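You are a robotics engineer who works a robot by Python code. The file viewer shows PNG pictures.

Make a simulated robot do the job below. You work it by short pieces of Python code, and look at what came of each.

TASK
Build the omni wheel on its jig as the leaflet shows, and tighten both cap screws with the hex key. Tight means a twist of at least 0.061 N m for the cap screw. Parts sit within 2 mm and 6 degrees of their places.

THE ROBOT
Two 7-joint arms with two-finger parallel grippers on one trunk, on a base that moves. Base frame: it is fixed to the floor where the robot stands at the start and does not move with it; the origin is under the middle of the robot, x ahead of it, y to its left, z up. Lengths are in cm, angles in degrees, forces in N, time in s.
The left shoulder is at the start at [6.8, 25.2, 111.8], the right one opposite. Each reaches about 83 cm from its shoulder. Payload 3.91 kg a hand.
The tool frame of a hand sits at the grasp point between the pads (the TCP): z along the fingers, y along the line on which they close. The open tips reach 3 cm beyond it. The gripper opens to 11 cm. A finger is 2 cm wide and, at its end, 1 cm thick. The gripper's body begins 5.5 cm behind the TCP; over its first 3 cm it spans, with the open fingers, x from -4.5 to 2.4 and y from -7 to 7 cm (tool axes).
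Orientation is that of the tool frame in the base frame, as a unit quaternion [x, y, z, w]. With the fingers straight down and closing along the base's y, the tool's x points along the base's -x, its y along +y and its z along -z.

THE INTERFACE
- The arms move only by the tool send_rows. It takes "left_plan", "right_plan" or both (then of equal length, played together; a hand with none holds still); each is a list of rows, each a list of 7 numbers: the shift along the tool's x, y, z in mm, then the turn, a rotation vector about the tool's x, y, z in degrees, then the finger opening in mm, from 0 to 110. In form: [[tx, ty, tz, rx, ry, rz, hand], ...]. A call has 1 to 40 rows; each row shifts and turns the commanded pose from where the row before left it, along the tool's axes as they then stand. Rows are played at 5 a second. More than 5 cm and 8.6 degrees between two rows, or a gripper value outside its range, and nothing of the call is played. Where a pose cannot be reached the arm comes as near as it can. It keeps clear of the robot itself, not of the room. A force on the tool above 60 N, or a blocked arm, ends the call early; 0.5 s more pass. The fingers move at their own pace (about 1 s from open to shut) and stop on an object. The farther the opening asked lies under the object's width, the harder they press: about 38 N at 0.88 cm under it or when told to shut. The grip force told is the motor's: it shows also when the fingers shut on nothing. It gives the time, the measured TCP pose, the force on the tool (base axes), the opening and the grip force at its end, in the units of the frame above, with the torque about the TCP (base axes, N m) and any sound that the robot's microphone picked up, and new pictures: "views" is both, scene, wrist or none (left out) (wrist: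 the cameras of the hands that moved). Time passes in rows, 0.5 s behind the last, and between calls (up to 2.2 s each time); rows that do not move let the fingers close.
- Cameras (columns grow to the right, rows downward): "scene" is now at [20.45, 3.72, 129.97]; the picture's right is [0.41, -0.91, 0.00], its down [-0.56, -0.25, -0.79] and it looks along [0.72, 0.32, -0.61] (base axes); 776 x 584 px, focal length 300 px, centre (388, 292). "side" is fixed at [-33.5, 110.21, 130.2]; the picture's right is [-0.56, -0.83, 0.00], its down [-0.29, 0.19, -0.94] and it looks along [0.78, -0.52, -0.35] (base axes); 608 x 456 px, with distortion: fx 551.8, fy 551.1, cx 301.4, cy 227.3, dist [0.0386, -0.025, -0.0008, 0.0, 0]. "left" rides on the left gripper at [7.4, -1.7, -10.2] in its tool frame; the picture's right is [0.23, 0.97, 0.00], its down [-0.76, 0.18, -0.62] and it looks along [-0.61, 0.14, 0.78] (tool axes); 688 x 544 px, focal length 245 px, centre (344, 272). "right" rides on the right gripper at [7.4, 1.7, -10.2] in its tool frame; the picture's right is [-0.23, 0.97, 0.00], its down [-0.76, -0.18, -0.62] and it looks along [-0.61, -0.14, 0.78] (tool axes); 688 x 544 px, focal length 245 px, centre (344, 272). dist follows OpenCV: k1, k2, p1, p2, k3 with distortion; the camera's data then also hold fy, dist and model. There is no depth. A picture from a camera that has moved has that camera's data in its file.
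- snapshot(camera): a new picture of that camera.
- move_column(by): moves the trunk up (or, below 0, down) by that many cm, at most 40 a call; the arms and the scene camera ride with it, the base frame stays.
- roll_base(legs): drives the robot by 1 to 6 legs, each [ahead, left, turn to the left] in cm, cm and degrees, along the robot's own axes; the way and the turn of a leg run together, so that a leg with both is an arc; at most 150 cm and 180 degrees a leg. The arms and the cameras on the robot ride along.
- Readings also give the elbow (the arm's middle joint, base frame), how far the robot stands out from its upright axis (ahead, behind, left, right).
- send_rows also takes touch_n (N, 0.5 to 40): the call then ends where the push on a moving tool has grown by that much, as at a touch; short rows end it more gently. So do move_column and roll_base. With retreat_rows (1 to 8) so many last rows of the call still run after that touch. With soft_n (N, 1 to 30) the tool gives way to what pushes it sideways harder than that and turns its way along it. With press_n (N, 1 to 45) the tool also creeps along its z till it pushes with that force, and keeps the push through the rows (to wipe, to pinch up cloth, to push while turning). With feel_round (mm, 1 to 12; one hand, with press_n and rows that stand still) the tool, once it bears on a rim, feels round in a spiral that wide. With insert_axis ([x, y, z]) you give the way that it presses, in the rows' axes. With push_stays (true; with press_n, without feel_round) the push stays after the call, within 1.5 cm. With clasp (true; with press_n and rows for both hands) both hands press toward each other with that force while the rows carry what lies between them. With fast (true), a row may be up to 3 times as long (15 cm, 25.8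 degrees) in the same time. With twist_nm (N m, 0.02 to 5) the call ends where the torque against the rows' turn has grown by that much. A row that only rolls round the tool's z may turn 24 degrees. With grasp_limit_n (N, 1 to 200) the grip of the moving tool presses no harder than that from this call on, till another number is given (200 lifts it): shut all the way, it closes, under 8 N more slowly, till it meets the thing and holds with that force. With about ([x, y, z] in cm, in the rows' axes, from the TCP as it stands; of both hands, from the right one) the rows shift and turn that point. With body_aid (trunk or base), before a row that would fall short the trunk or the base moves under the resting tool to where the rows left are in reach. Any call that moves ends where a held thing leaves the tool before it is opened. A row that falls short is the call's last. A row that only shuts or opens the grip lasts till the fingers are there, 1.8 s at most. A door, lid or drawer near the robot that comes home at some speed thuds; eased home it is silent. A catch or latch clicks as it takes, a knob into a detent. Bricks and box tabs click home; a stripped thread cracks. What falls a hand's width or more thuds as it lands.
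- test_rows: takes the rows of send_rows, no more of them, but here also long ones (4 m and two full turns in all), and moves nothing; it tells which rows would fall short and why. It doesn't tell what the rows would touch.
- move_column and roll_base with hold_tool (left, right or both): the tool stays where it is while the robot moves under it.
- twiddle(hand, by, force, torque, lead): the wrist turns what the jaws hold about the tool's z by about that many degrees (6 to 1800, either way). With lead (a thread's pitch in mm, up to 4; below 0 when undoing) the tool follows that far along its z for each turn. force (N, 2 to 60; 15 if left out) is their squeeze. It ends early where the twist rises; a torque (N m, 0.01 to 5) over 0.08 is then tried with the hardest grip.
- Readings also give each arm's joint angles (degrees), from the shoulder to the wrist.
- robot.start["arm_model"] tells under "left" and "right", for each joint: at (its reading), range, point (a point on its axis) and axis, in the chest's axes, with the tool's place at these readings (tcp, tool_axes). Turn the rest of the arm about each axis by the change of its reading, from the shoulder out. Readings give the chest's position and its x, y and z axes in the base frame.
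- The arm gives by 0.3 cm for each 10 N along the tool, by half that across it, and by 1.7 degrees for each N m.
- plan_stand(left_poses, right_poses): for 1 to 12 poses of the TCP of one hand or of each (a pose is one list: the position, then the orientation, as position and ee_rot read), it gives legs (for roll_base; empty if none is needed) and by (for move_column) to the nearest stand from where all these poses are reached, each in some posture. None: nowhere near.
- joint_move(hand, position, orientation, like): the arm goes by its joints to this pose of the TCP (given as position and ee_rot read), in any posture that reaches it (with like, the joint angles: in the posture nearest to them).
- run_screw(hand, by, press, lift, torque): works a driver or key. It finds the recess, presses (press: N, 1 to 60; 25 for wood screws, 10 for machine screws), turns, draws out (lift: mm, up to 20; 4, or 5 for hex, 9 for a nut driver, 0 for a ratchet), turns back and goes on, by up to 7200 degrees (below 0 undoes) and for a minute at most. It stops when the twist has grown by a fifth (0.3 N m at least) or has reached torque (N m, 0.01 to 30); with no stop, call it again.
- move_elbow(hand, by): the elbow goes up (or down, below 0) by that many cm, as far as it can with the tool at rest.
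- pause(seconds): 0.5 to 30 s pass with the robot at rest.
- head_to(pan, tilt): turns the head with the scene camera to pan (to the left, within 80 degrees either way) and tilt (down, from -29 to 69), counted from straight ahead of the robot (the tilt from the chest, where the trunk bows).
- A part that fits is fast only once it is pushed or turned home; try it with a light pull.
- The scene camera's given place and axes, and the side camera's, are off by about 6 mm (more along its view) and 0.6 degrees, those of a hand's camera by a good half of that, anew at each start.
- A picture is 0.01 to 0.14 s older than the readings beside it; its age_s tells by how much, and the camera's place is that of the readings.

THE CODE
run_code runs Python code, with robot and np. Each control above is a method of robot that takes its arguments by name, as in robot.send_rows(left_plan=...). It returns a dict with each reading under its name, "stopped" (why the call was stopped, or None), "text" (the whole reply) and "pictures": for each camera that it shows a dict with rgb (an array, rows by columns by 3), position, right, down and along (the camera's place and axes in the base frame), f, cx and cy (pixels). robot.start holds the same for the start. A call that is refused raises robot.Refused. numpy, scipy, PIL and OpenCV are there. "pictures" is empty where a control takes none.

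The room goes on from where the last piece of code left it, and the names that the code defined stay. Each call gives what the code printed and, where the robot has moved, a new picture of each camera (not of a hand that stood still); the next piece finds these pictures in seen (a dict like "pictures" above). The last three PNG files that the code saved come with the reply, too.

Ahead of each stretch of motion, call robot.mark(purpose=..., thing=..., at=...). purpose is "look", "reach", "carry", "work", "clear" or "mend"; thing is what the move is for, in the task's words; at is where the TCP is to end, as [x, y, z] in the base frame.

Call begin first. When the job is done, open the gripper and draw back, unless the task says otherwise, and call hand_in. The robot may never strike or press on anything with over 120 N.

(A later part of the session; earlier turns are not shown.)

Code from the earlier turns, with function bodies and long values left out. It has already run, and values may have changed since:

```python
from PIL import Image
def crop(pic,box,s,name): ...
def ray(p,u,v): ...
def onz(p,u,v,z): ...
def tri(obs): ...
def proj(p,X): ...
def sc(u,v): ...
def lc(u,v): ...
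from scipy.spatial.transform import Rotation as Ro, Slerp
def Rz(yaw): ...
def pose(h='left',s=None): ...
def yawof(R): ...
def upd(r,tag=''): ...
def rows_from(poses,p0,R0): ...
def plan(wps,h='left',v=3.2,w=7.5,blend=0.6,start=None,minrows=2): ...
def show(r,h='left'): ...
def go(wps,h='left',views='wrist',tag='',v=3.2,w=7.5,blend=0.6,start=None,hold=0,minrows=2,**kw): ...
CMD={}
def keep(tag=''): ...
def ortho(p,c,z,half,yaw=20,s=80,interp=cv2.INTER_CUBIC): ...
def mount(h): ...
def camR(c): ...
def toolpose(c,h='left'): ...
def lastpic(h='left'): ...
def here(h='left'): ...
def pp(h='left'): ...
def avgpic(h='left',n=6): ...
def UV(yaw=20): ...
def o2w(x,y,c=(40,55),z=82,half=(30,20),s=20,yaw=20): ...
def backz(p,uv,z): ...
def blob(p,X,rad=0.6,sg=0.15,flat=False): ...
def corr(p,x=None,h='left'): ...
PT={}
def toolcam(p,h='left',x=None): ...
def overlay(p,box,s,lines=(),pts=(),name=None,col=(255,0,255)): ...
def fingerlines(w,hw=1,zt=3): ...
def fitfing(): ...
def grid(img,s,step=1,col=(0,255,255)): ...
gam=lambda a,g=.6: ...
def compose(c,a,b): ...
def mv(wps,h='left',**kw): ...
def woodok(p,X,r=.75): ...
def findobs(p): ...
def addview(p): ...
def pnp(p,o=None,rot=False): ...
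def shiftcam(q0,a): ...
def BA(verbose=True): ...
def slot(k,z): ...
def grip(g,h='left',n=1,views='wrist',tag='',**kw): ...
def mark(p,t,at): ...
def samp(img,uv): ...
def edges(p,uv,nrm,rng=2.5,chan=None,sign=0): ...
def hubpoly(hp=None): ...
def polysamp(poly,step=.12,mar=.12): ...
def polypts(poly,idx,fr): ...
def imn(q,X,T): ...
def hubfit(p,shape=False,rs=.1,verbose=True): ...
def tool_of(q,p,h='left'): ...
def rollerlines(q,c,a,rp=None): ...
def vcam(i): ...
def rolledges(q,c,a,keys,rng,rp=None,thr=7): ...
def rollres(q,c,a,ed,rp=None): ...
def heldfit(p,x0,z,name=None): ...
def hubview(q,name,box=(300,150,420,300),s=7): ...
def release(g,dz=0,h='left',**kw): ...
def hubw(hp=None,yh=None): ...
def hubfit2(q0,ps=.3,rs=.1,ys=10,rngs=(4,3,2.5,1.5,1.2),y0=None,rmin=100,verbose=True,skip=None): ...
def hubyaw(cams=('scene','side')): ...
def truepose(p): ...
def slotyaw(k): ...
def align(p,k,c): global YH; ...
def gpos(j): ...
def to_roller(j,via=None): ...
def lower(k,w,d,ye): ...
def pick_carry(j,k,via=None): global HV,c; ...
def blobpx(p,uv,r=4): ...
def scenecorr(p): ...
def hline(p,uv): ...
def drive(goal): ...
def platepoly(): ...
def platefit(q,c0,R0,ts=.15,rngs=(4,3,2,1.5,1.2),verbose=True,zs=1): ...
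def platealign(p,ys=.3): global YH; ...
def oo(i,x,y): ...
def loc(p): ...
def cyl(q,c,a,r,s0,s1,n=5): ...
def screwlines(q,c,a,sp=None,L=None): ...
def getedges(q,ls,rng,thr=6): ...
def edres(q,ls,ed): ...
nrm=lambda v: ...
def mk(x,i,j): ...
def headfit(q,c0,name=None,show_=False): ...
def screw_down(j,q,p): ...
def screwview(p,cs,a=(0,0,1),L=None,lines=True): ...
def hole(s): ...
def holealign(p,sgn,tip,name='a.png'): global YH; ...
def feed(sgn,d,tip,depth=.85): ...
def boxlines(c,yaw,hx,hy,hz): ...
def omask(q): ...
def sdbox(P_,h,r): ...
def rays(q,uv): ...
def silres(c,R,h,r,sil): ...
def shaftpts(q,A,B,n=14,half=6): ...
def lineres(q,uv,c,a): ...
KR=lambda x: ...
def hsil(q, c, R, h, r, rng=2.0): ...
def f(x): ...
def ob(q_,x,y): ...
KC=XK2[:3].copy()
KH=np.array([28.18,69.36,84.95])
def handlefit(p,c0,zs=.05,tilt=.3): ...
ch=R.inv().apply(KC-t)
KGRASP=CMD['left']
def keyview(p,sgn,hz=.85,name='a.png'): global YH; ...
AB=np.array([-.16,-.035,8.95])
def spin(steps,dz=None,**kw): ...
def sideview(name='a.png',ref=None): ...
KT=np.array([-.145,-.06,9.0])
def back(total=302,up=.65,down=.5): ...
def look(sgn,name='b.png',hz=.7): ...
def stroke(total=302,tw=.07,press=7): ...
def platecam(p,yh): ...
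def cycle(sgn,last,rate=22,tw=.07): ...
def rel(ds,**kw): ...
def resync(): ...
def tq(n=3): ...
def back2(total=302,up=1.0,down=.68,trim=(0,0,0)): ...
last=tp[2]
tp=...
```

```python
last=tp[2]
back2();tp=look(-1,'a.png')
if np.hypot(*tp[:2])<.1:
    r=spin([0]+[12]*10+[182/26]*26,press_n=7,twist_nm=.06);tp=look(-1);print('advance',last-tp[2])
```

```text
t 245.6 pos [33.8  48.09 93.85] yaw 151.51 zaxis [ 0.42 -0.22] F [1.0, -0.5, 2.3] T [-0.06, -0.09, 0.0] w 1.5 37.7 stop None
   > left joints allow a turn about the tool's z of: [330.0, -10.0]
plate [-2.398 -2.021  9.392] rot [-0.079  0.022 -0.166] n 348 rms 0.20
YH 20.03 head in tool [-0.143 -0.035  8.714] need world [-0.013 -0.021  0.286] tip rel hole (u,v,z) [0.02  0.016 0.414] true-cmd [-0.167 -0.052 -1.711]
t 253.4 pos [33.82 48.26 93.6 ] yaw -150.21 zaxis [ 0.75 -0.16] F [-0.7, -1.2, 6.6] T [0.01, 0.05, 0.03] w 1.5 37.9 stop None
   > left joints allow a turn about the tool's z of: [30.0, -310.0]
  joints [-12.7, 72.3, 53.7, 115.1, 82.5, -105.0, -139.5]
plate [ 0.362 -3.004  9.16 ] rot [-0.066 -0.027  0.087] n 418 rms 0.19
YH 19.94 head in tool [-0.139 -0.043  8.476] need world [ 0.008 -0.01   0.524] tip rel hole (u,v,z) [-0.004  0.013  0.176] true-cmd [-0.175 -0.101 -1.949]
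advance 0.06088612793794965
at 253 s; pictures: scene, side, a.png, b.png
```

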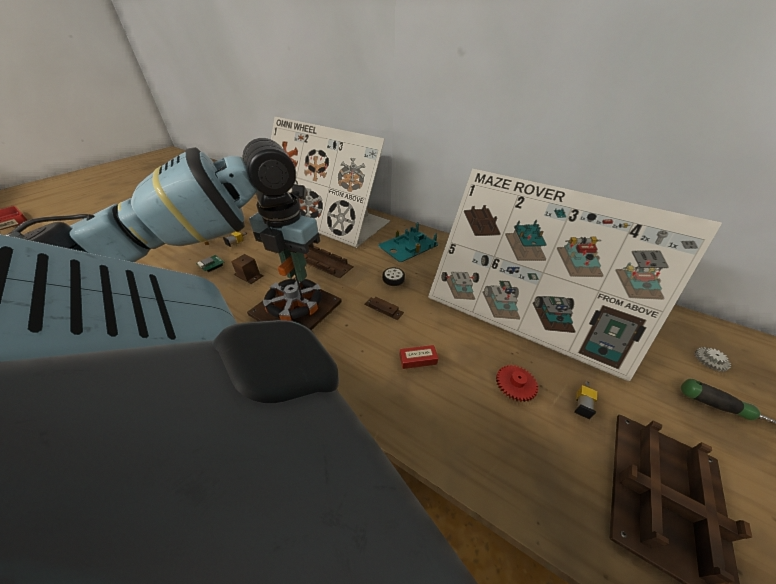

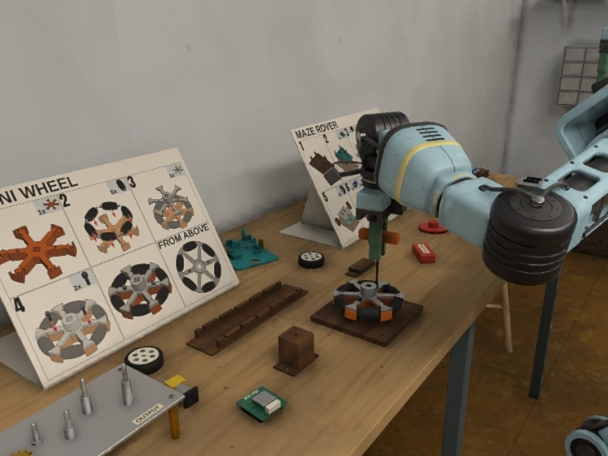

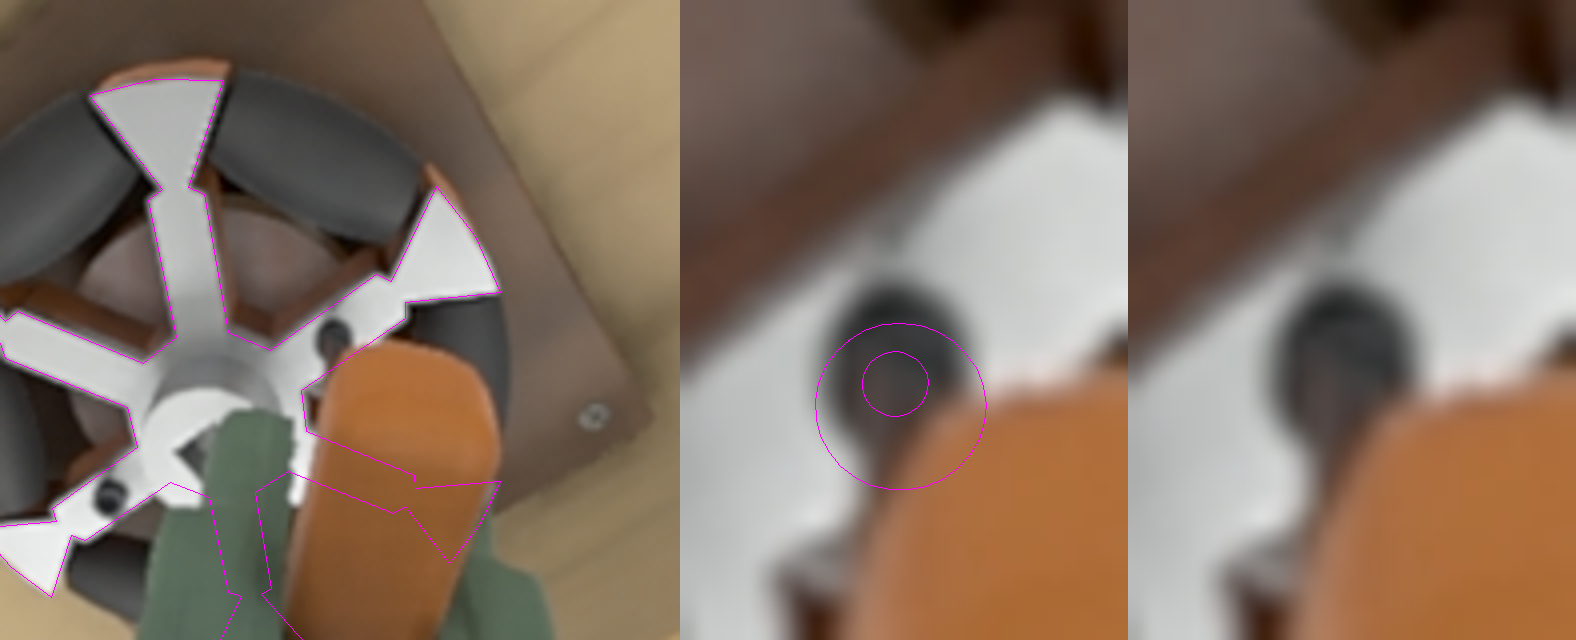

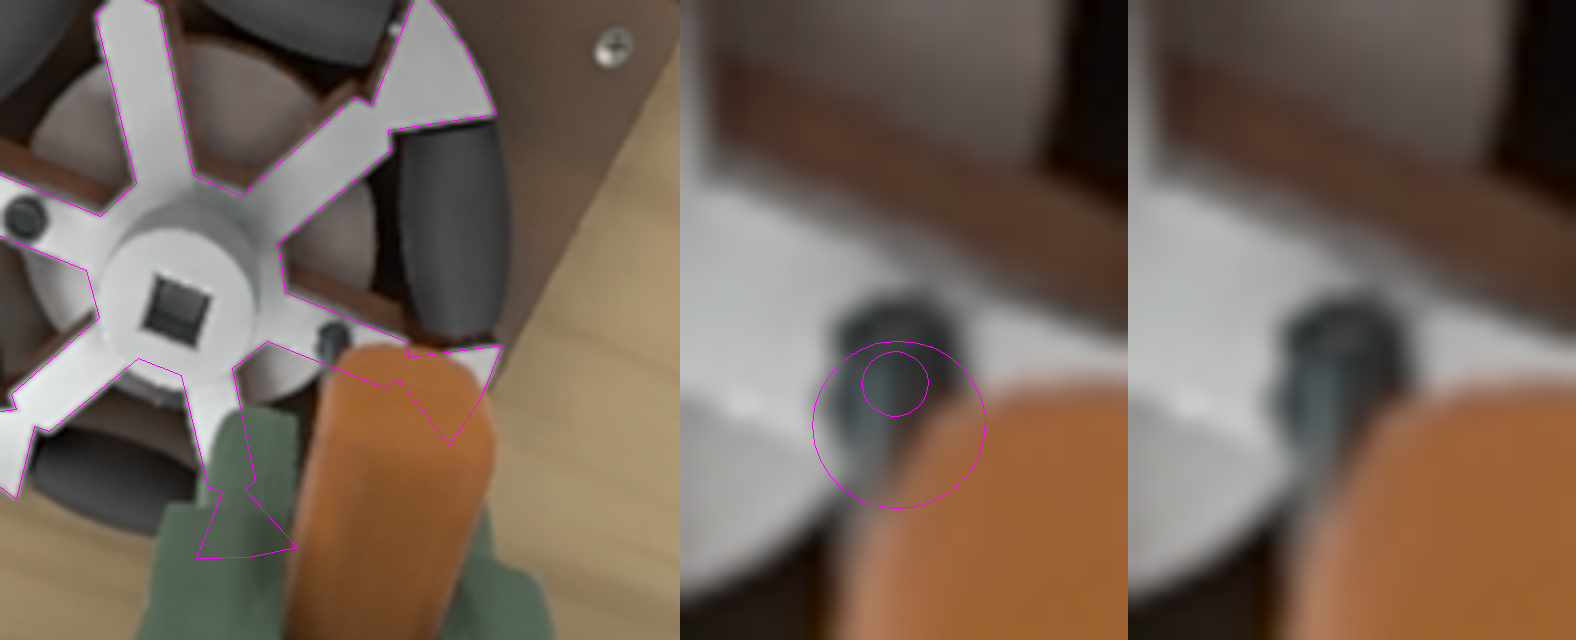

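```python
print(robot.test_rows(left_plan=[[0,0,0,0,0,3,0]]*9)['text'])
mark('work','cap screw 2 (tighten with hex key)',pose()[0])
r=spin([3]*9,press_n=6,twist_nm=.08);tp=look(-1)
```

```text
every row is in reach
t 255.6 pos [33.75 48.22 93.61] yaw -176.91 zaxis [ 0.69 -0.1 ] F [0.8, 0.2, 5.9] T [-0.01, 0.06, 0.05] w 1.5 38.0 stop None
   > left joints allow a turn about the tool's z of: [0.0, -340.0]
  joints [-12.9, 72.3, 53.8, 115.3, 82.5, -104.9, -166.0]
plate [-1.028 -2.91   9.183] rot [ 0.081  0.029 -0.052] n 425 rms 0.20
YH 20.00 head in tool [-0.141 -0.039  8.503] need world [-0.001 -0.02   0.497] tip rel hole (u,v,z) [0.008 0.018 0.203] true-cmd [-0.2   -0.107 -1.929]
at 256 s; pictures: scene, left, side, b.png
```

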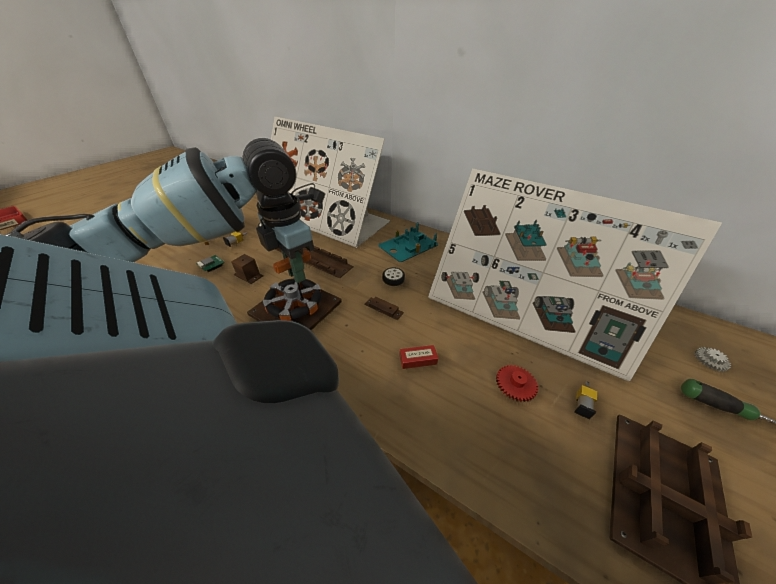

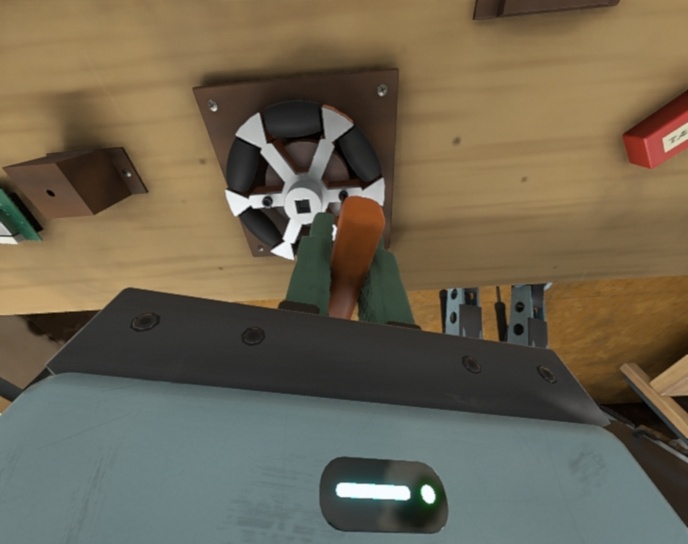

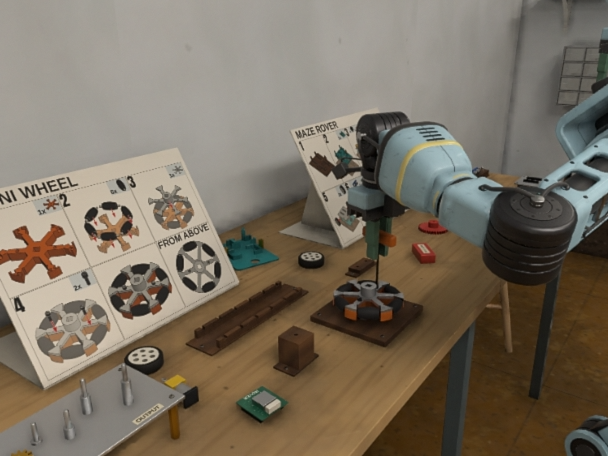

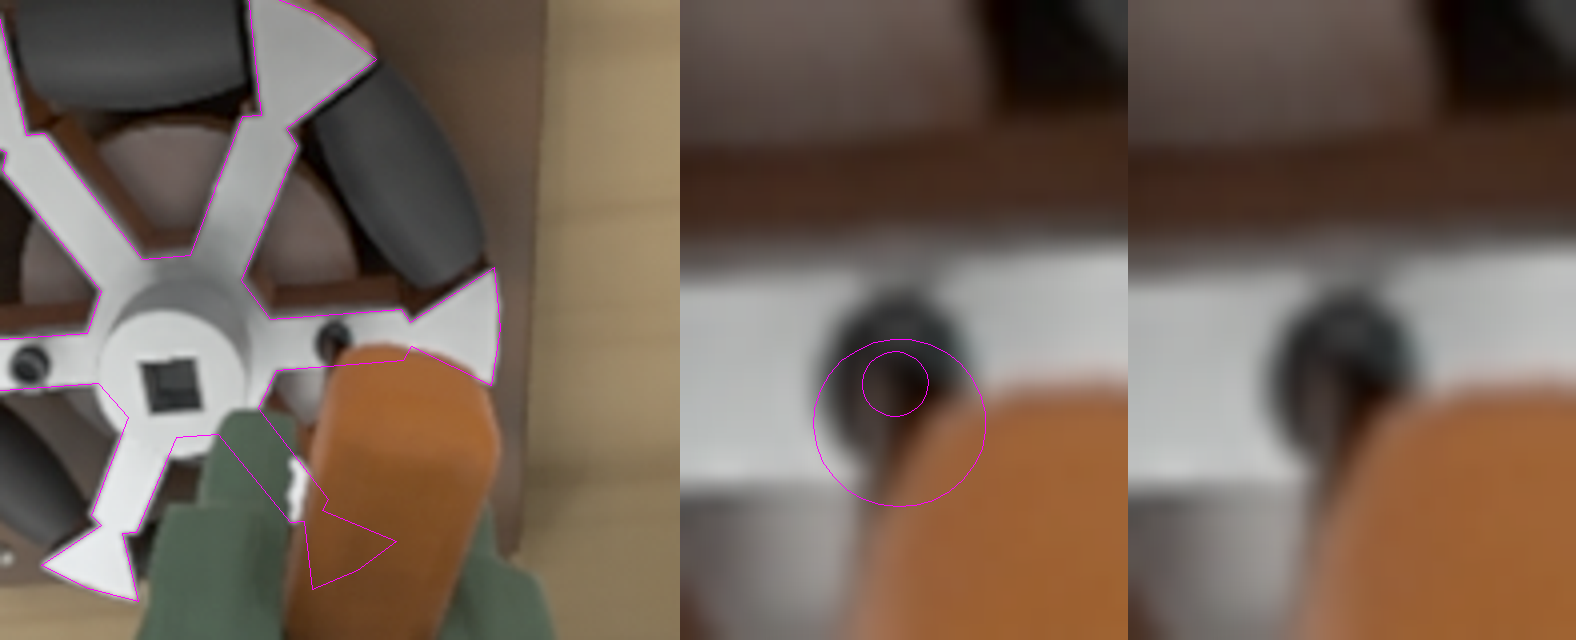

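```python
r=spin([-3,0,0,0],[0,-.25,-.35,-.4]);tp=look(-1,'a.png')
if tp[2]>.65:
    p,R=CMD['left'];Rm=pose()[1]
    z=Rm.apply([0,0,1]);want=np.array([.15,-.1,-57.3]);want/=np.linalg.norm(want)
    rv=Rm.inv().apply(np.degrees(np.cross(z,want)));print(rv)
    st=[-10]+[-279/12]*12+[-10,0,0];dz=[0]*14+[.37,.31]
    rows=[[0,0,z_*10,0,0,a,0] for a,z_ in zip(st,dz)]
    rows[0][3:6]=[float(x) for x in (Ro.from_rotvec(rv,degrees=True)*Ro.from_euler('z',-10,degrees=True)).as_rotvec(degrees=True)]
    rows[0][5]=-8.;rows[13][5]=-12.
    r=upd(robot.send_rows(left_plan=rows,about=[float(x) for x in AB],views='wrist'),'spin');show(r)
    resync();tp=look(-1)
```

```text
t 256.6 pos [33.86 48.19 94.42] yaw -174.38 zaxis [ 0.69 -0.08] F [0.0, 0.7, -0.7] T [0.02, 0.04, 0.01] w 1.5 38.1 stop None
   > left joints allow a turn about the tool's z of: [0.0, -330.0]
  joints [-12.2, 72.5, 54.5, 115.4, 83.1, -106.2, -163.4]
plate [-0.878 -2.906  9.955] rot [ 0.051 -0.033  0.018] n 442 rms 0.19
YH 19.98 head in tool [-0.118 -0.001  9.268] need world [ 0.035 -0.056 -0.268] tip rel hole (u,v,z) [-0.014  0.065  0.968] true-cmd [-0.226 -0.09  -2.164]
[ 0.034 -0.541  0.   ]
t 260.1 pos [33.79 48.06 93.89] yaw 124.72 zaxis [ 0.2  -0.36] F [0.4, -0.8, 2.1] T [-0.01, -0.08, 0.0] w 1.5 37.9 stop None
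   > left joints allow a turn about the tool's z of: [300.0, -30.0]
plate [-3.04  -0.808  9.323] rot [-0.067 -0.082  0.07 ] n 301 rms 0.19
YH 19.91 head in tool [-0.132 -0.046  8.651] need world [-0.006 -0.016  0.349] tip rel hole (u,v,z) [0.012 0.013 0.351] true-cmd [-0.09   0.004  0.   ]
at 260 s; pictures: scene, left, side, a.png, b.png
```

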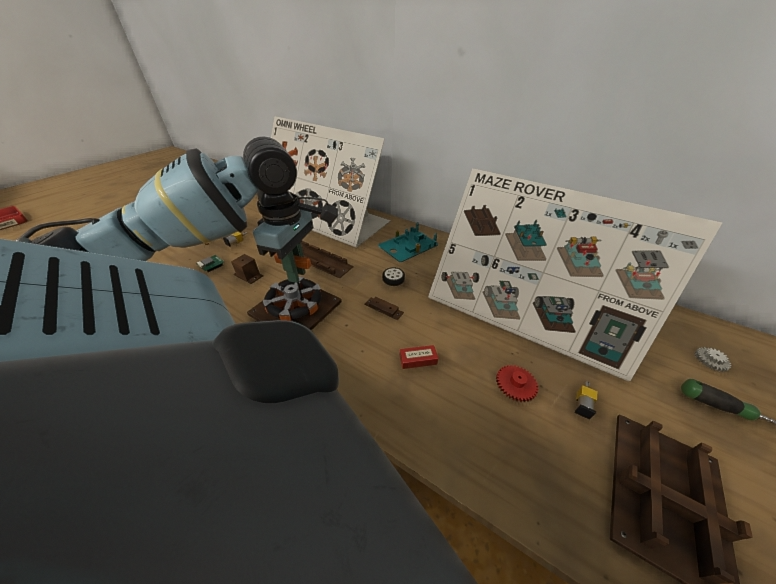

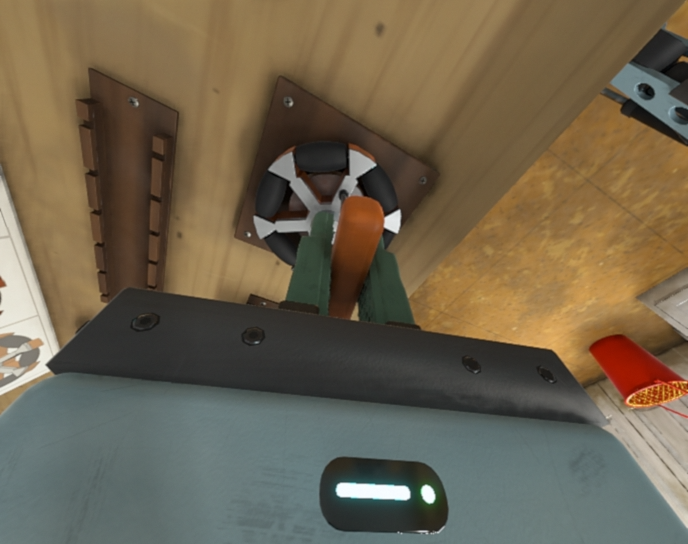

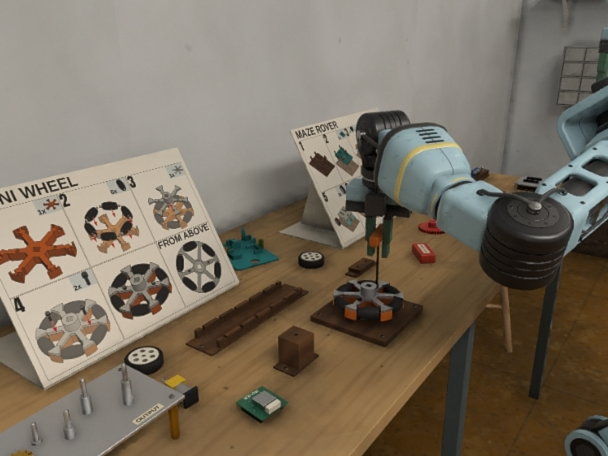

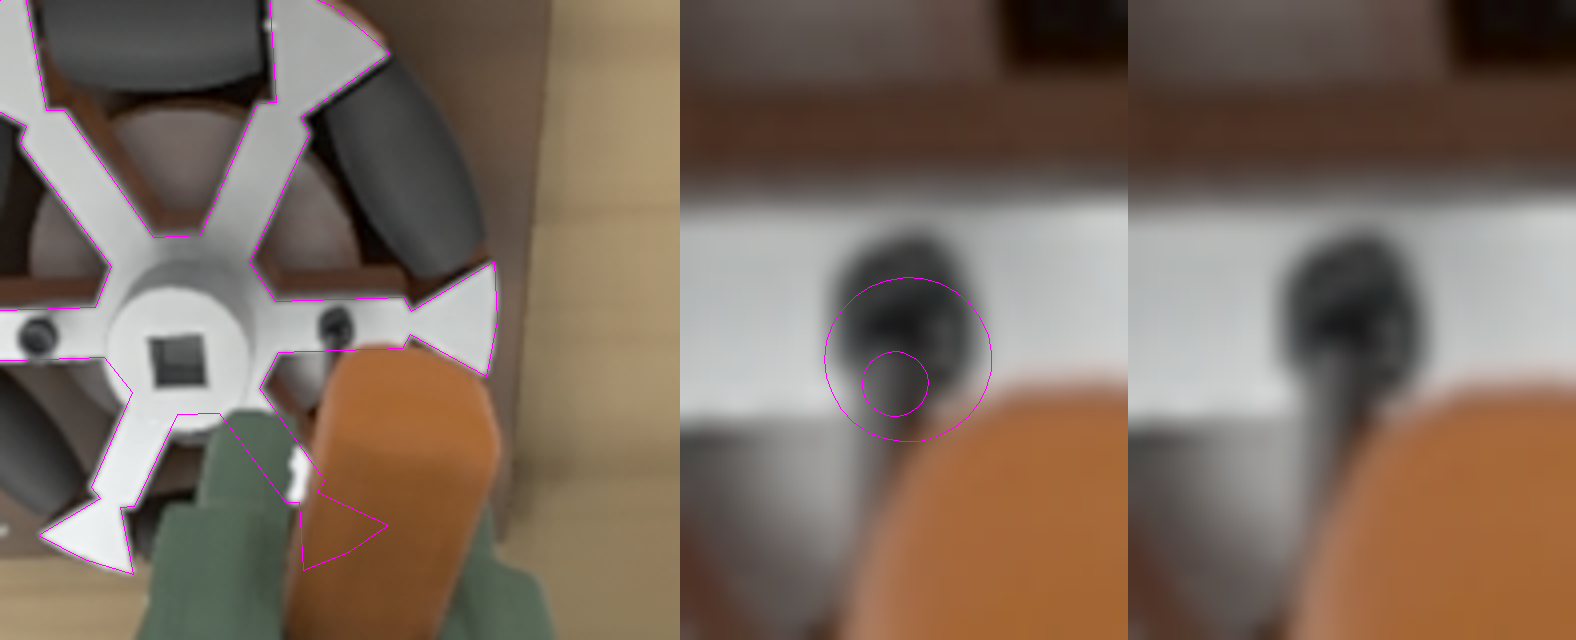

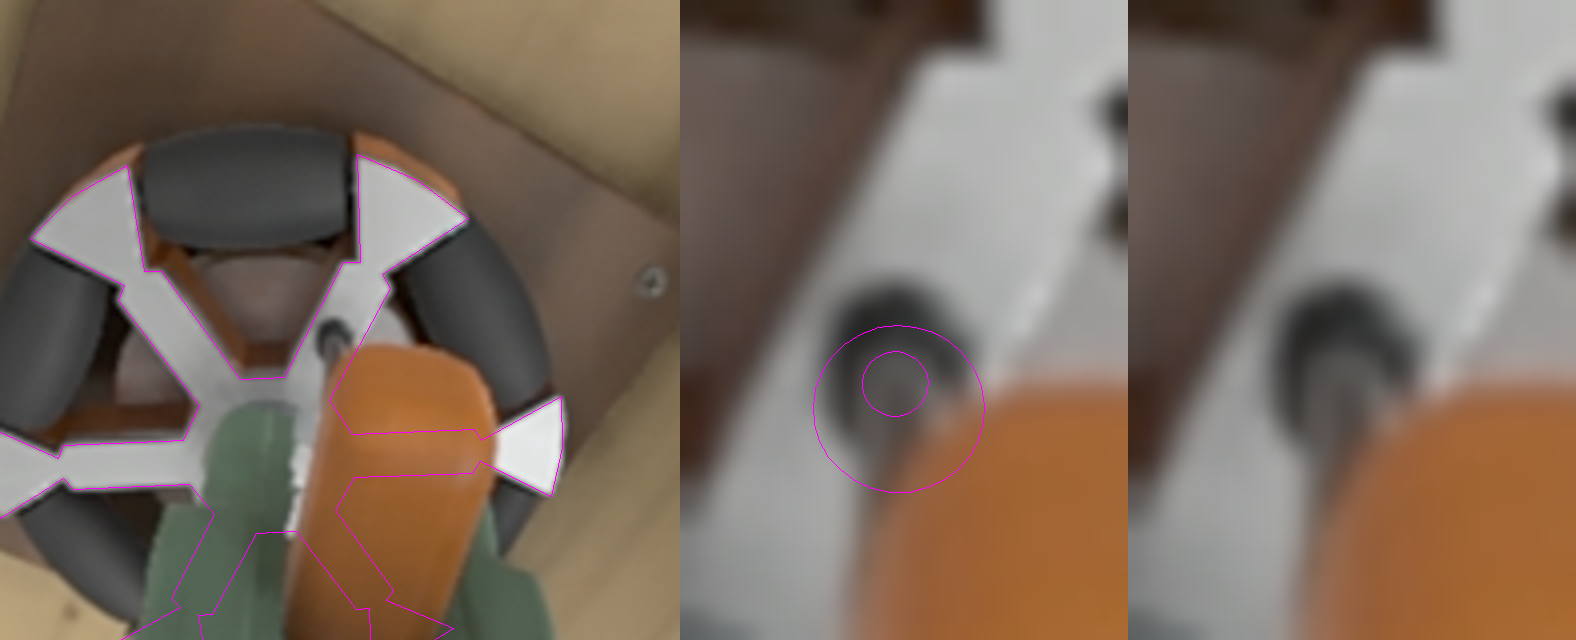

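```python
r=spin([0,0,0]+[2]*7+[0],press_n=6,twist_nm=.11);tp=look(-1)
```

```text
t 263.5 pos [33.76 48.09 93.76] yaw 112.84 zaxis [-0.35 -0.32] F [-1.6, -1.4, 0.1] T [-0.1, 0.05, 0.07] w 1.5 38.2 stop stopped in row 10 (left hand): the torque grew by the amount asked; the commanded pose is now the measured one
   > left joints allow a turn about the tool's z of: [290.0, -50.0]
   > stopped in row 10 (left hand): the torque grew by the amount asked; the commanded pose is now the measured one
  joints [-8.0, 71.8, 50.2, 115.1, 82.0, -107.3, 124.0]
plate [-3.121 -0.31   9.162] rot [-0.072 -0.03   2.081] n 287 rms 0.18
YH 17.83 head in tool [-0.129 -0.041  8.48 ] need world [-0.009 -0.019  0.52 ] tip rel hole (u,v,z) [0.015 0.015 0.18 ] true-cmd [-0.114 -0.02  -0.168]
at 263 s; pictures: scene, left, side, b.png
```

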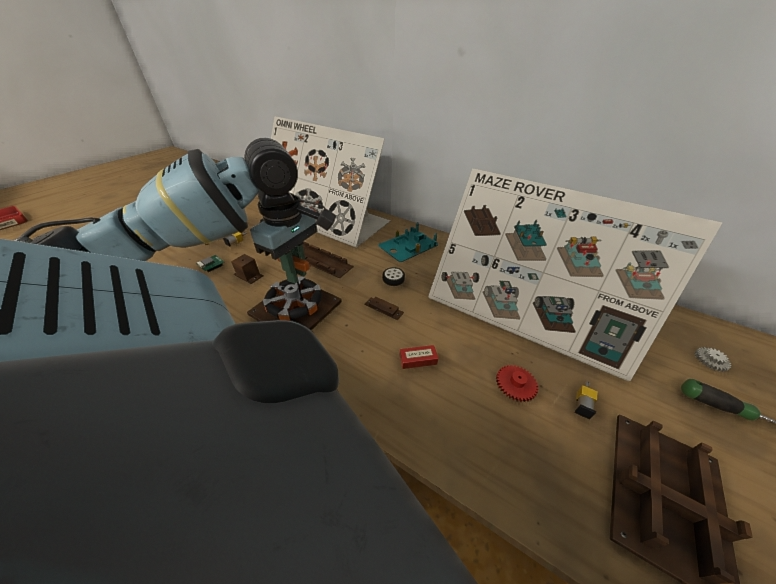

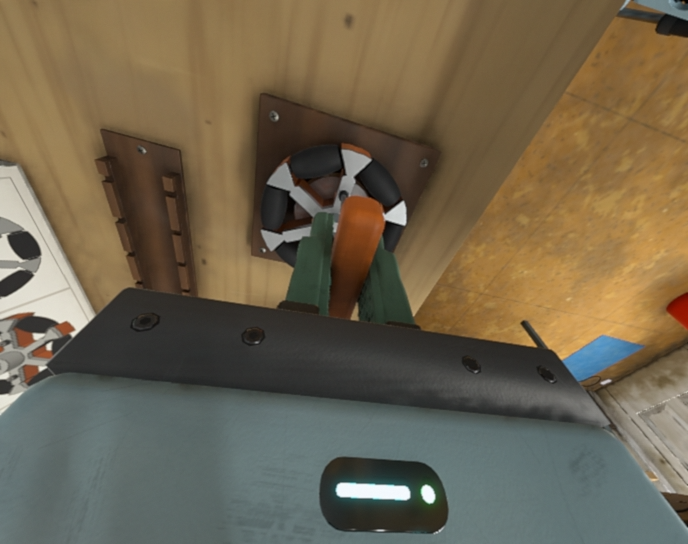

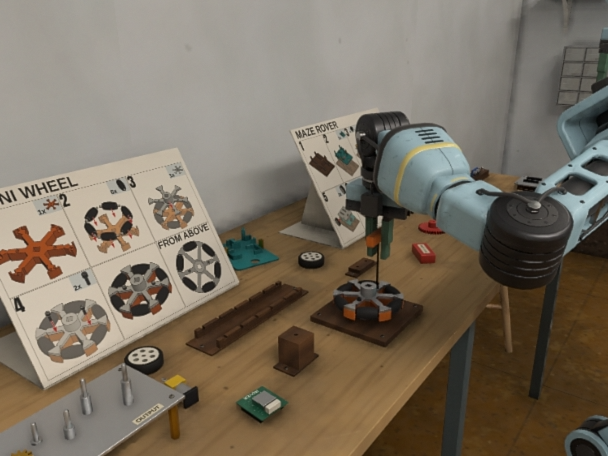

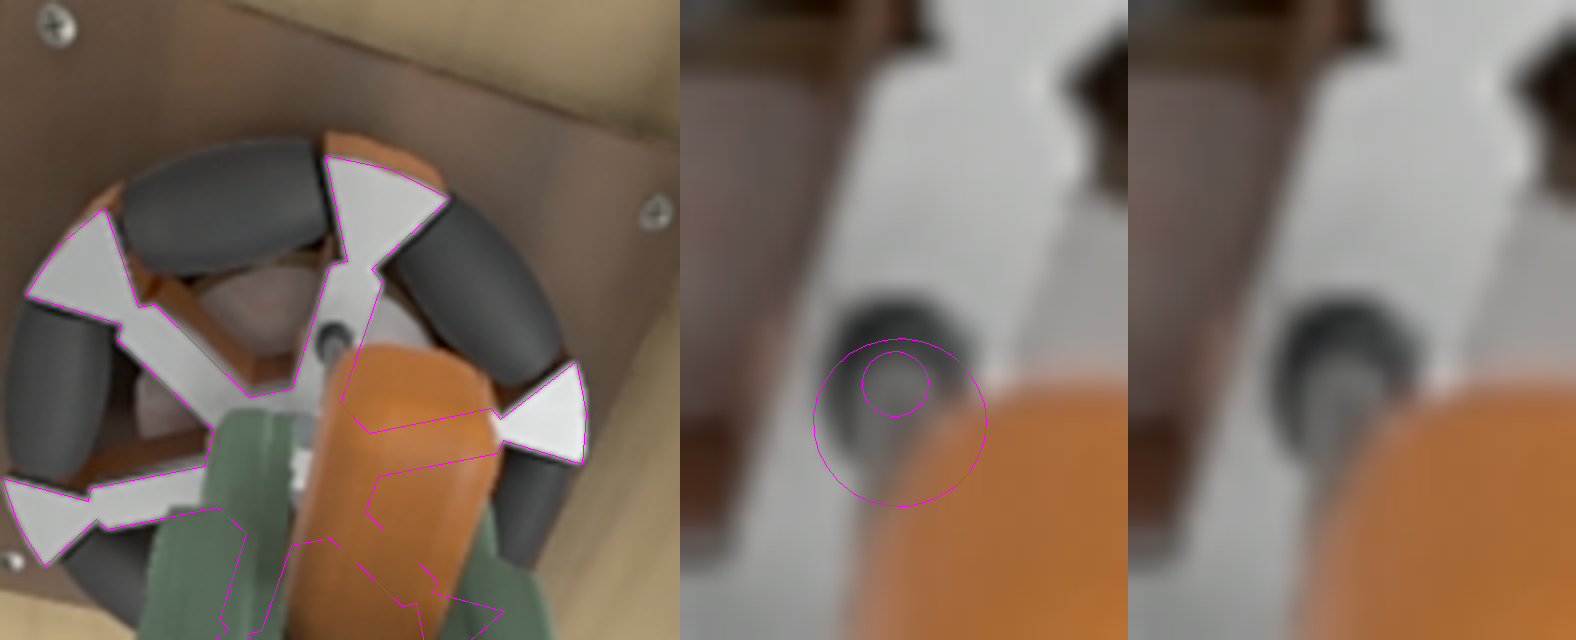

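```python
resync();p,R=CMD['left']
mark('clear','cap screw 2 (ease and draw the hex key out)',p+[0,0,.8])
def shiftturn(steps):
    p,R=CMD['left'];rows=[];tip=p+R.apply(AB)
    for d,a in steps:
        rows.append([*map(float,R.inv().apply(d)*10),0,0,float(a),0]);tip=tip+d;R=R*Ro.from_euler('z',a,degrees=True)
    r=upd(robot.send_rows(left_plan=rows,about=[float(x) for x in AB],views='wrist'),'st');show(r);print(r.get('left_mean force'))
    CMD['left']=(tip-R.apply(AB),R);return r
u_=UV(19)[0];Z=np.zeros(3)
r=shiftturn([(u_*.05,-2.25),(u_*.06,-2.25),(Z,0),(Z,0)]);tp=look(-1)
```

```text
t 264.3 pos [33.91 47.99 93.69] yaw 117.07 zaxis [ 0.02 -0.41] F [-1.8, -0.5, 0.0] T [-0.05, 0.03, -0.03] w 1.5 38.1 stop None
   > left joints allow a turn about the tool's z of: [300.0, -40.0]
[-0.01, -1.31, -0.24]
plate [-3.104 -0.415  9.157] rot [-0.061 -0.055 -2.09 ] n 296 rms 0.17
YH 19.92 head in tool [-0.124 -0.038  8.475] need world [-0.01  -0.026  0.526] tip rel hole (u,v,z) [0.019 0.021 0.174] true-cmd [-0.137 -0.117 -0.048]
at 264 s; pictures: scene, left, side, b.png
```

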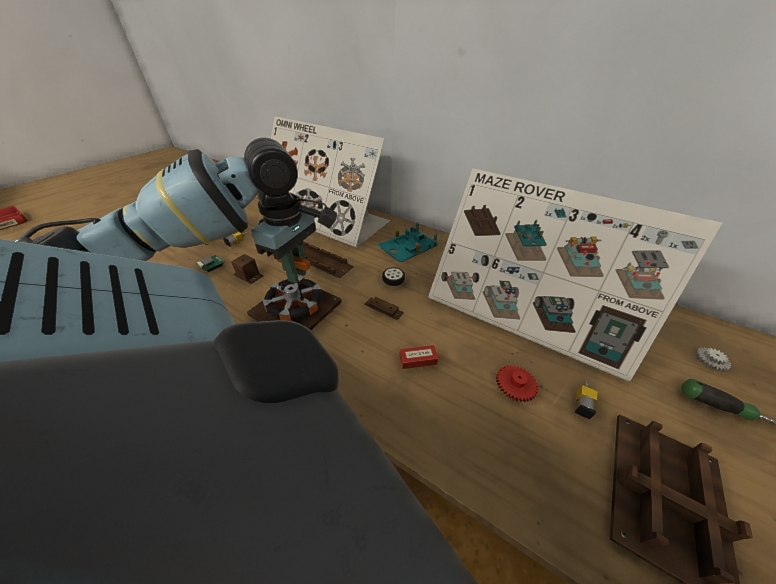

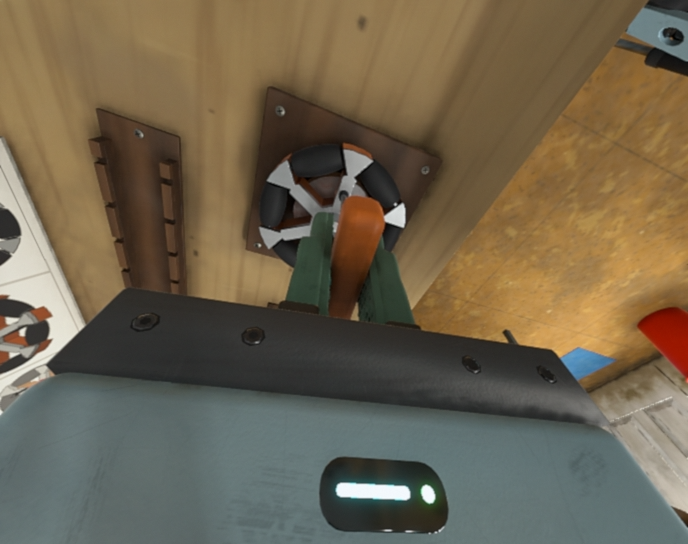

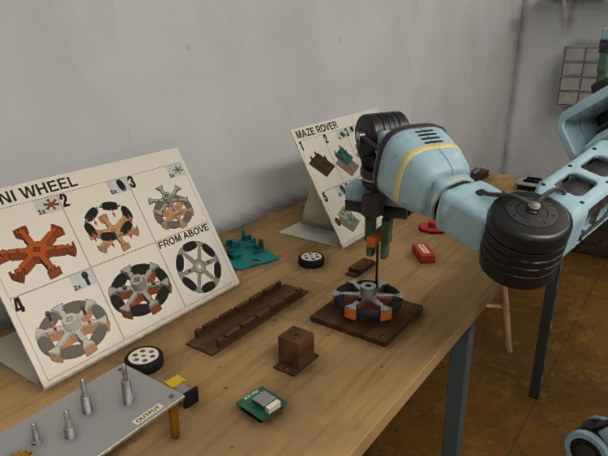

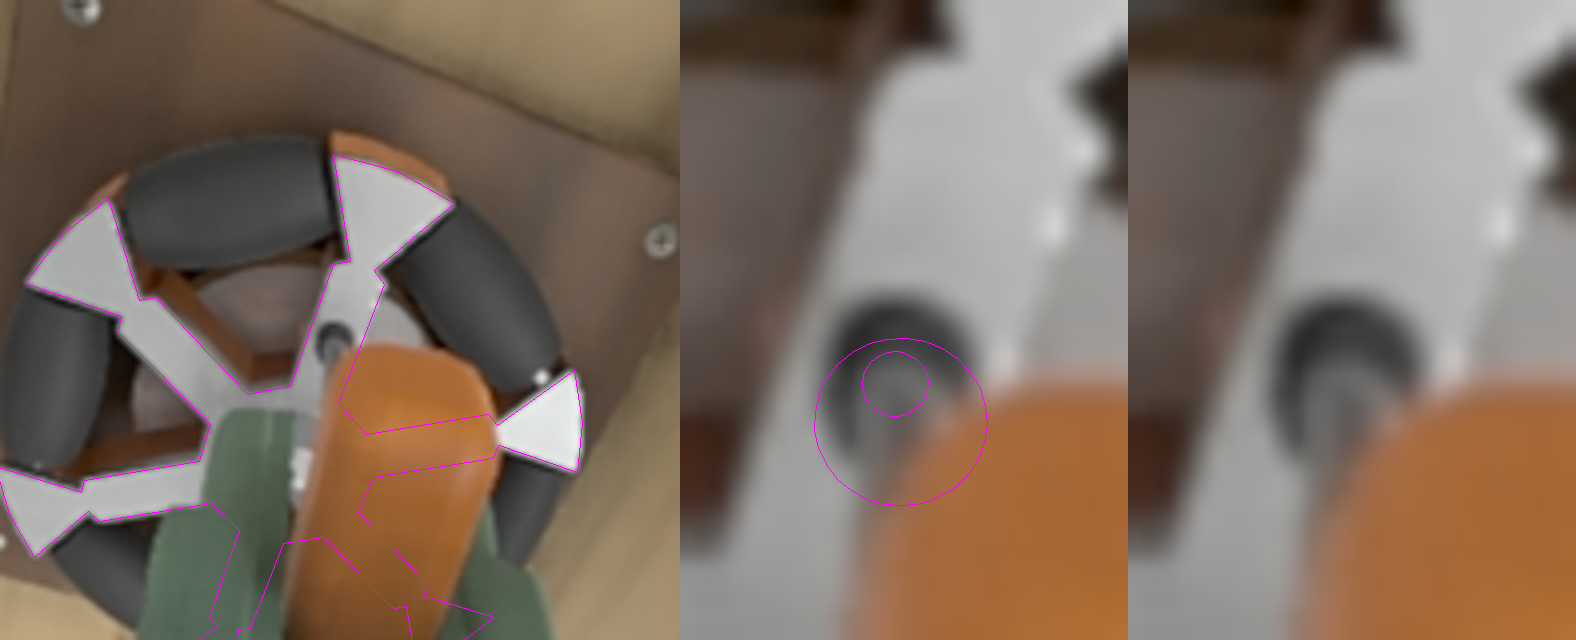

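```python
r=shiftturn([(np.array([-.005,-.03,0]),-1),(np.array([0,0,.15]),0),(np.array([0,0,.25]),0),(np.array([0,0,.3]),0)]);tp=look(-1)
Kp=avgpic(n=4)
print(KH,KGRASP,KC)
try:
    print(ch);handlefit(Kp,ch,.3)
except Exception as e: print(e)
print(PT)
```

```text
t 265.6 pos [33.92 48.03 94.4 ] yaw 118.25 zaxis [ 0.14 -0.22] F [-0.3, -0.2, -0.5] T [0.02, 0.0, 0.01] w 1.5 38.6 stop None
   > left joints allow a turn about the tool's z of: [300.0, -40.0]
None
plate [-3.051 -0.428  9.801] rot [-0.072 -0.047 -0.046] n 299 rms 0.18
YH 19.96 head in tool [-0.079  0.002  9.115] need world [-0.024 -0.088 -0.115] tip rel hole (u,v,z) [0.052 0.075 0.815] true-cmd [-0.12  -0.034 -0.106]
[28.18 69.36 84.95] (array([28.252, 69.417, 89.35 ]), Rotation.from_matrix(array([[ 0.575, -0.818,  0.   ],
                            [-0.818, -0.575,  0.   ],
                            [-0.   ,  0.   , -1.   ]]))) [28.174 69.325 90.353]
[-0.11   0.    -1.073]
handle [-0.064 -0.068 -1.065 -0.023  0.002  0.349] 73
{'hL': array([31.773, 53.693, 83.908]), 'hR': array([33.831, 48.058, 83.909]), 'k1': array([41.297, 65.266, 79.958]), 'k10': array([63.865, 44.146, 79.958]), 'k2': array([42.342, 63.48 , 79.958]), 'k3': array([45.169, 50.869, 79.956]), 'k4': array([34.006, 79.824, 79.959]), 'k5': array([39.359, 39.545, 79.957]), 'k6': array([38.235, 31.704, 79.958]), 'k7': array([31.764, 60.477, 79.953]), 'k8': array([19.787, 59.172, 79.957]), 'k9': array([27.37 , 62.471, 79.957]), 'w1': array([56.135, 46.371, 81.796]), 'w2': array([56.364, 44.992, 81.786]), 'w3': array([57.671, 44.491, 81.781]), 'w4': array([58.744, 45.379, 81.798]), 'w5': array([58.535, 46.749, 81.788]), 'w6': array([57.234, 47.247, 81.784])}
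at 266 s; pictures: scene, left, side, b.png
```

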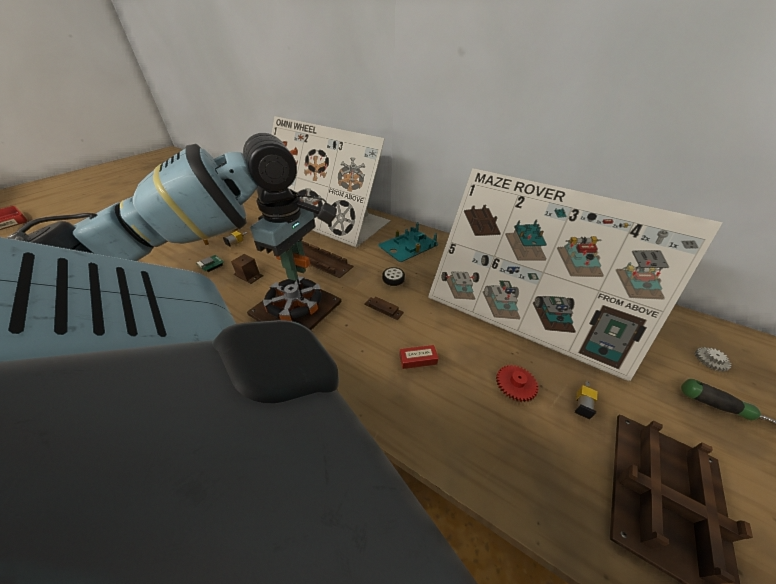

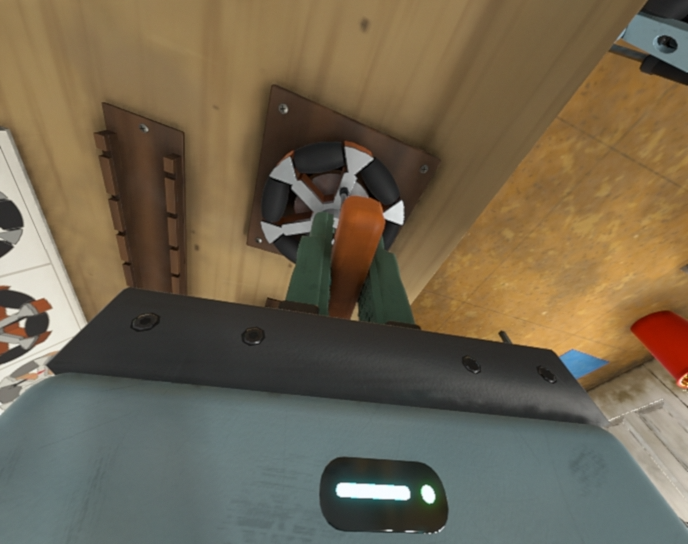

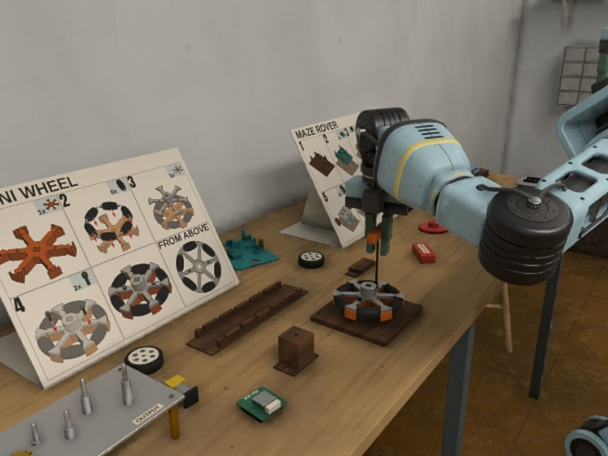

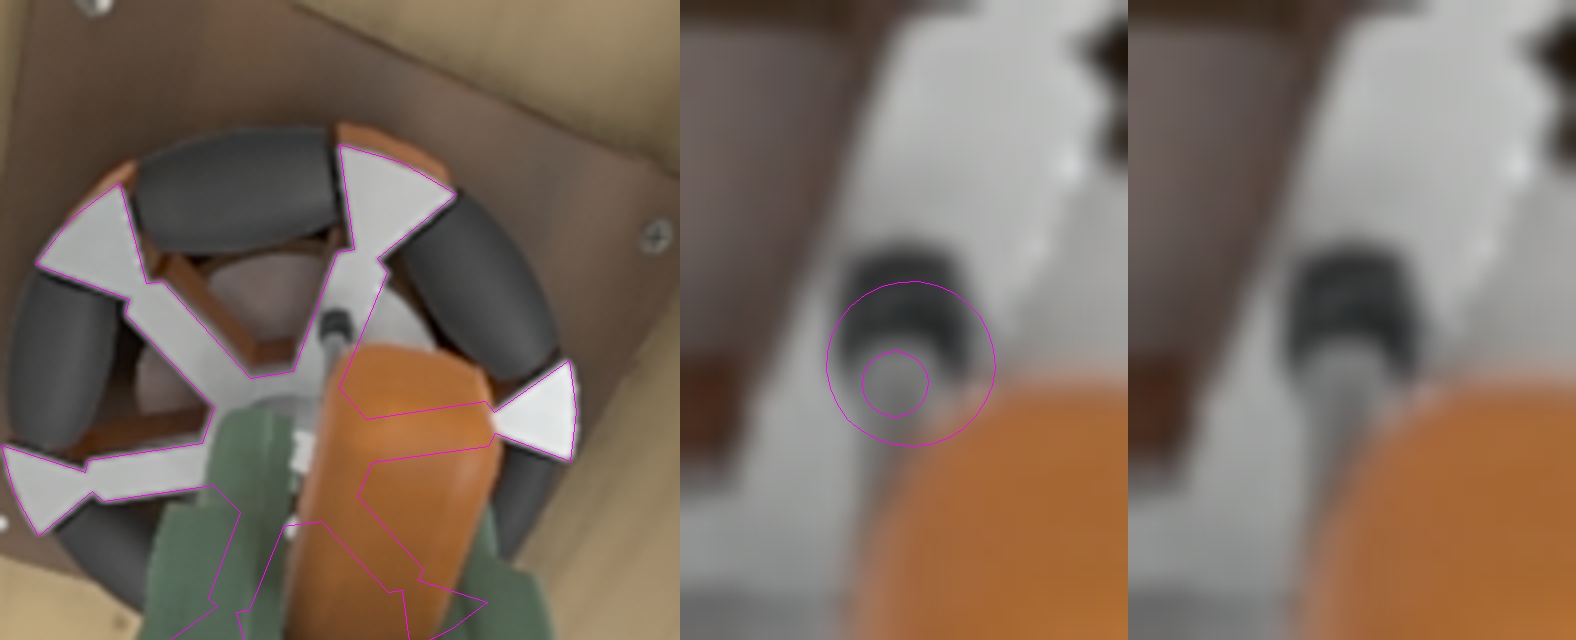

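```python
resync();p,R=CMD['left'];CMD['left']=(p+[0,.1,0],Rz(yawof(R)+.15));p=CMD['left'][0]
tgt=KH+[0,0,.6]-Rz(125.1).apply(KT)+[.05,.08,0];print(p,tgt)
mark('carry','hex key (back to its block)',KGRASP[0])
wps=[(np.r_[p[:2],97.6],119,0),(np.r_[tgt[:2]+[.3,-1.2],96.8],124.5,0),(tgt,125.1,0)]
rows,poses=plan(wps,'left',2.6,7.5,.8,CMD['left']);print(np.round([q[0] for q in poses],2))
t_=robot.test_rows(left_plan=rows)['text'];print(t_)
if 'every row' in t_:
    r=mv(wps,v=2.6,blend=.8,tag='kr')
    Kp=avgpic(n=6);q=loc(Kp);t,R=tool_of(q,Kp);print('tip',t+R.apply(KT),'need',KH-(t+R.apply(KT)))
    a=np.linspace(0,6.3,30);ci=np.c_[np.cos(a),np.sin(a),0*a]
    q['rgb']=gam(Kp['rgb'],.55)
    Image.fromarray(np.hstack([overlay(q,(324,168,364,212),16,[KH+ci*.25,t+R.apply(KT+ci*.16)]),overlay(q,(324,168,364,212),16)])).save('a.png')
```

```text
[33.905 48.07  94.192] [28.264 69.287 94.55 ]
[[33.9  48.07 95.22]
 [33.83 48.33 96.99]
 [33.33 50.24 97.51]
 [32.67 52.71 97.41]
 [32.   55.19 97.32]
 [31.34 57.67 97.22]
 [30.68 60.15 97.12]
 [30.02 62.63 97.02]
 [29.36 65.11 96.92]
 [28.73 67.49 96.65]
 [28.39 68.79 95.42]
 [28.26 69.29 94.55]]
every row is in reach
t 268.5 pos [28.29 69.27 94.64] yaw 125.08 zaxis [-0.26  0.  ] F [0.0, -0.8, -0.6] T [0.01, -0.04, 0.0] w 1.5 37.8 stop None
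   > left joints allow a turn about the tool's z of: [260.0, -80.0]
  cam-based [28.357 69.067 94.553] yaw 125.12 tilt [-0.29 -0.06]
  err [ 0.092 -0.22   0.003] [-0.063  0.29   0.017]
loc [-0.018  0.068  0.011 -0.029  0.026 -0.057] 4 rms 0.04
tip [28.255 69.274 85.565] need [-0.075  0.086 -0.615]
at 269 s; pictures: scene, left, side, a.png
```

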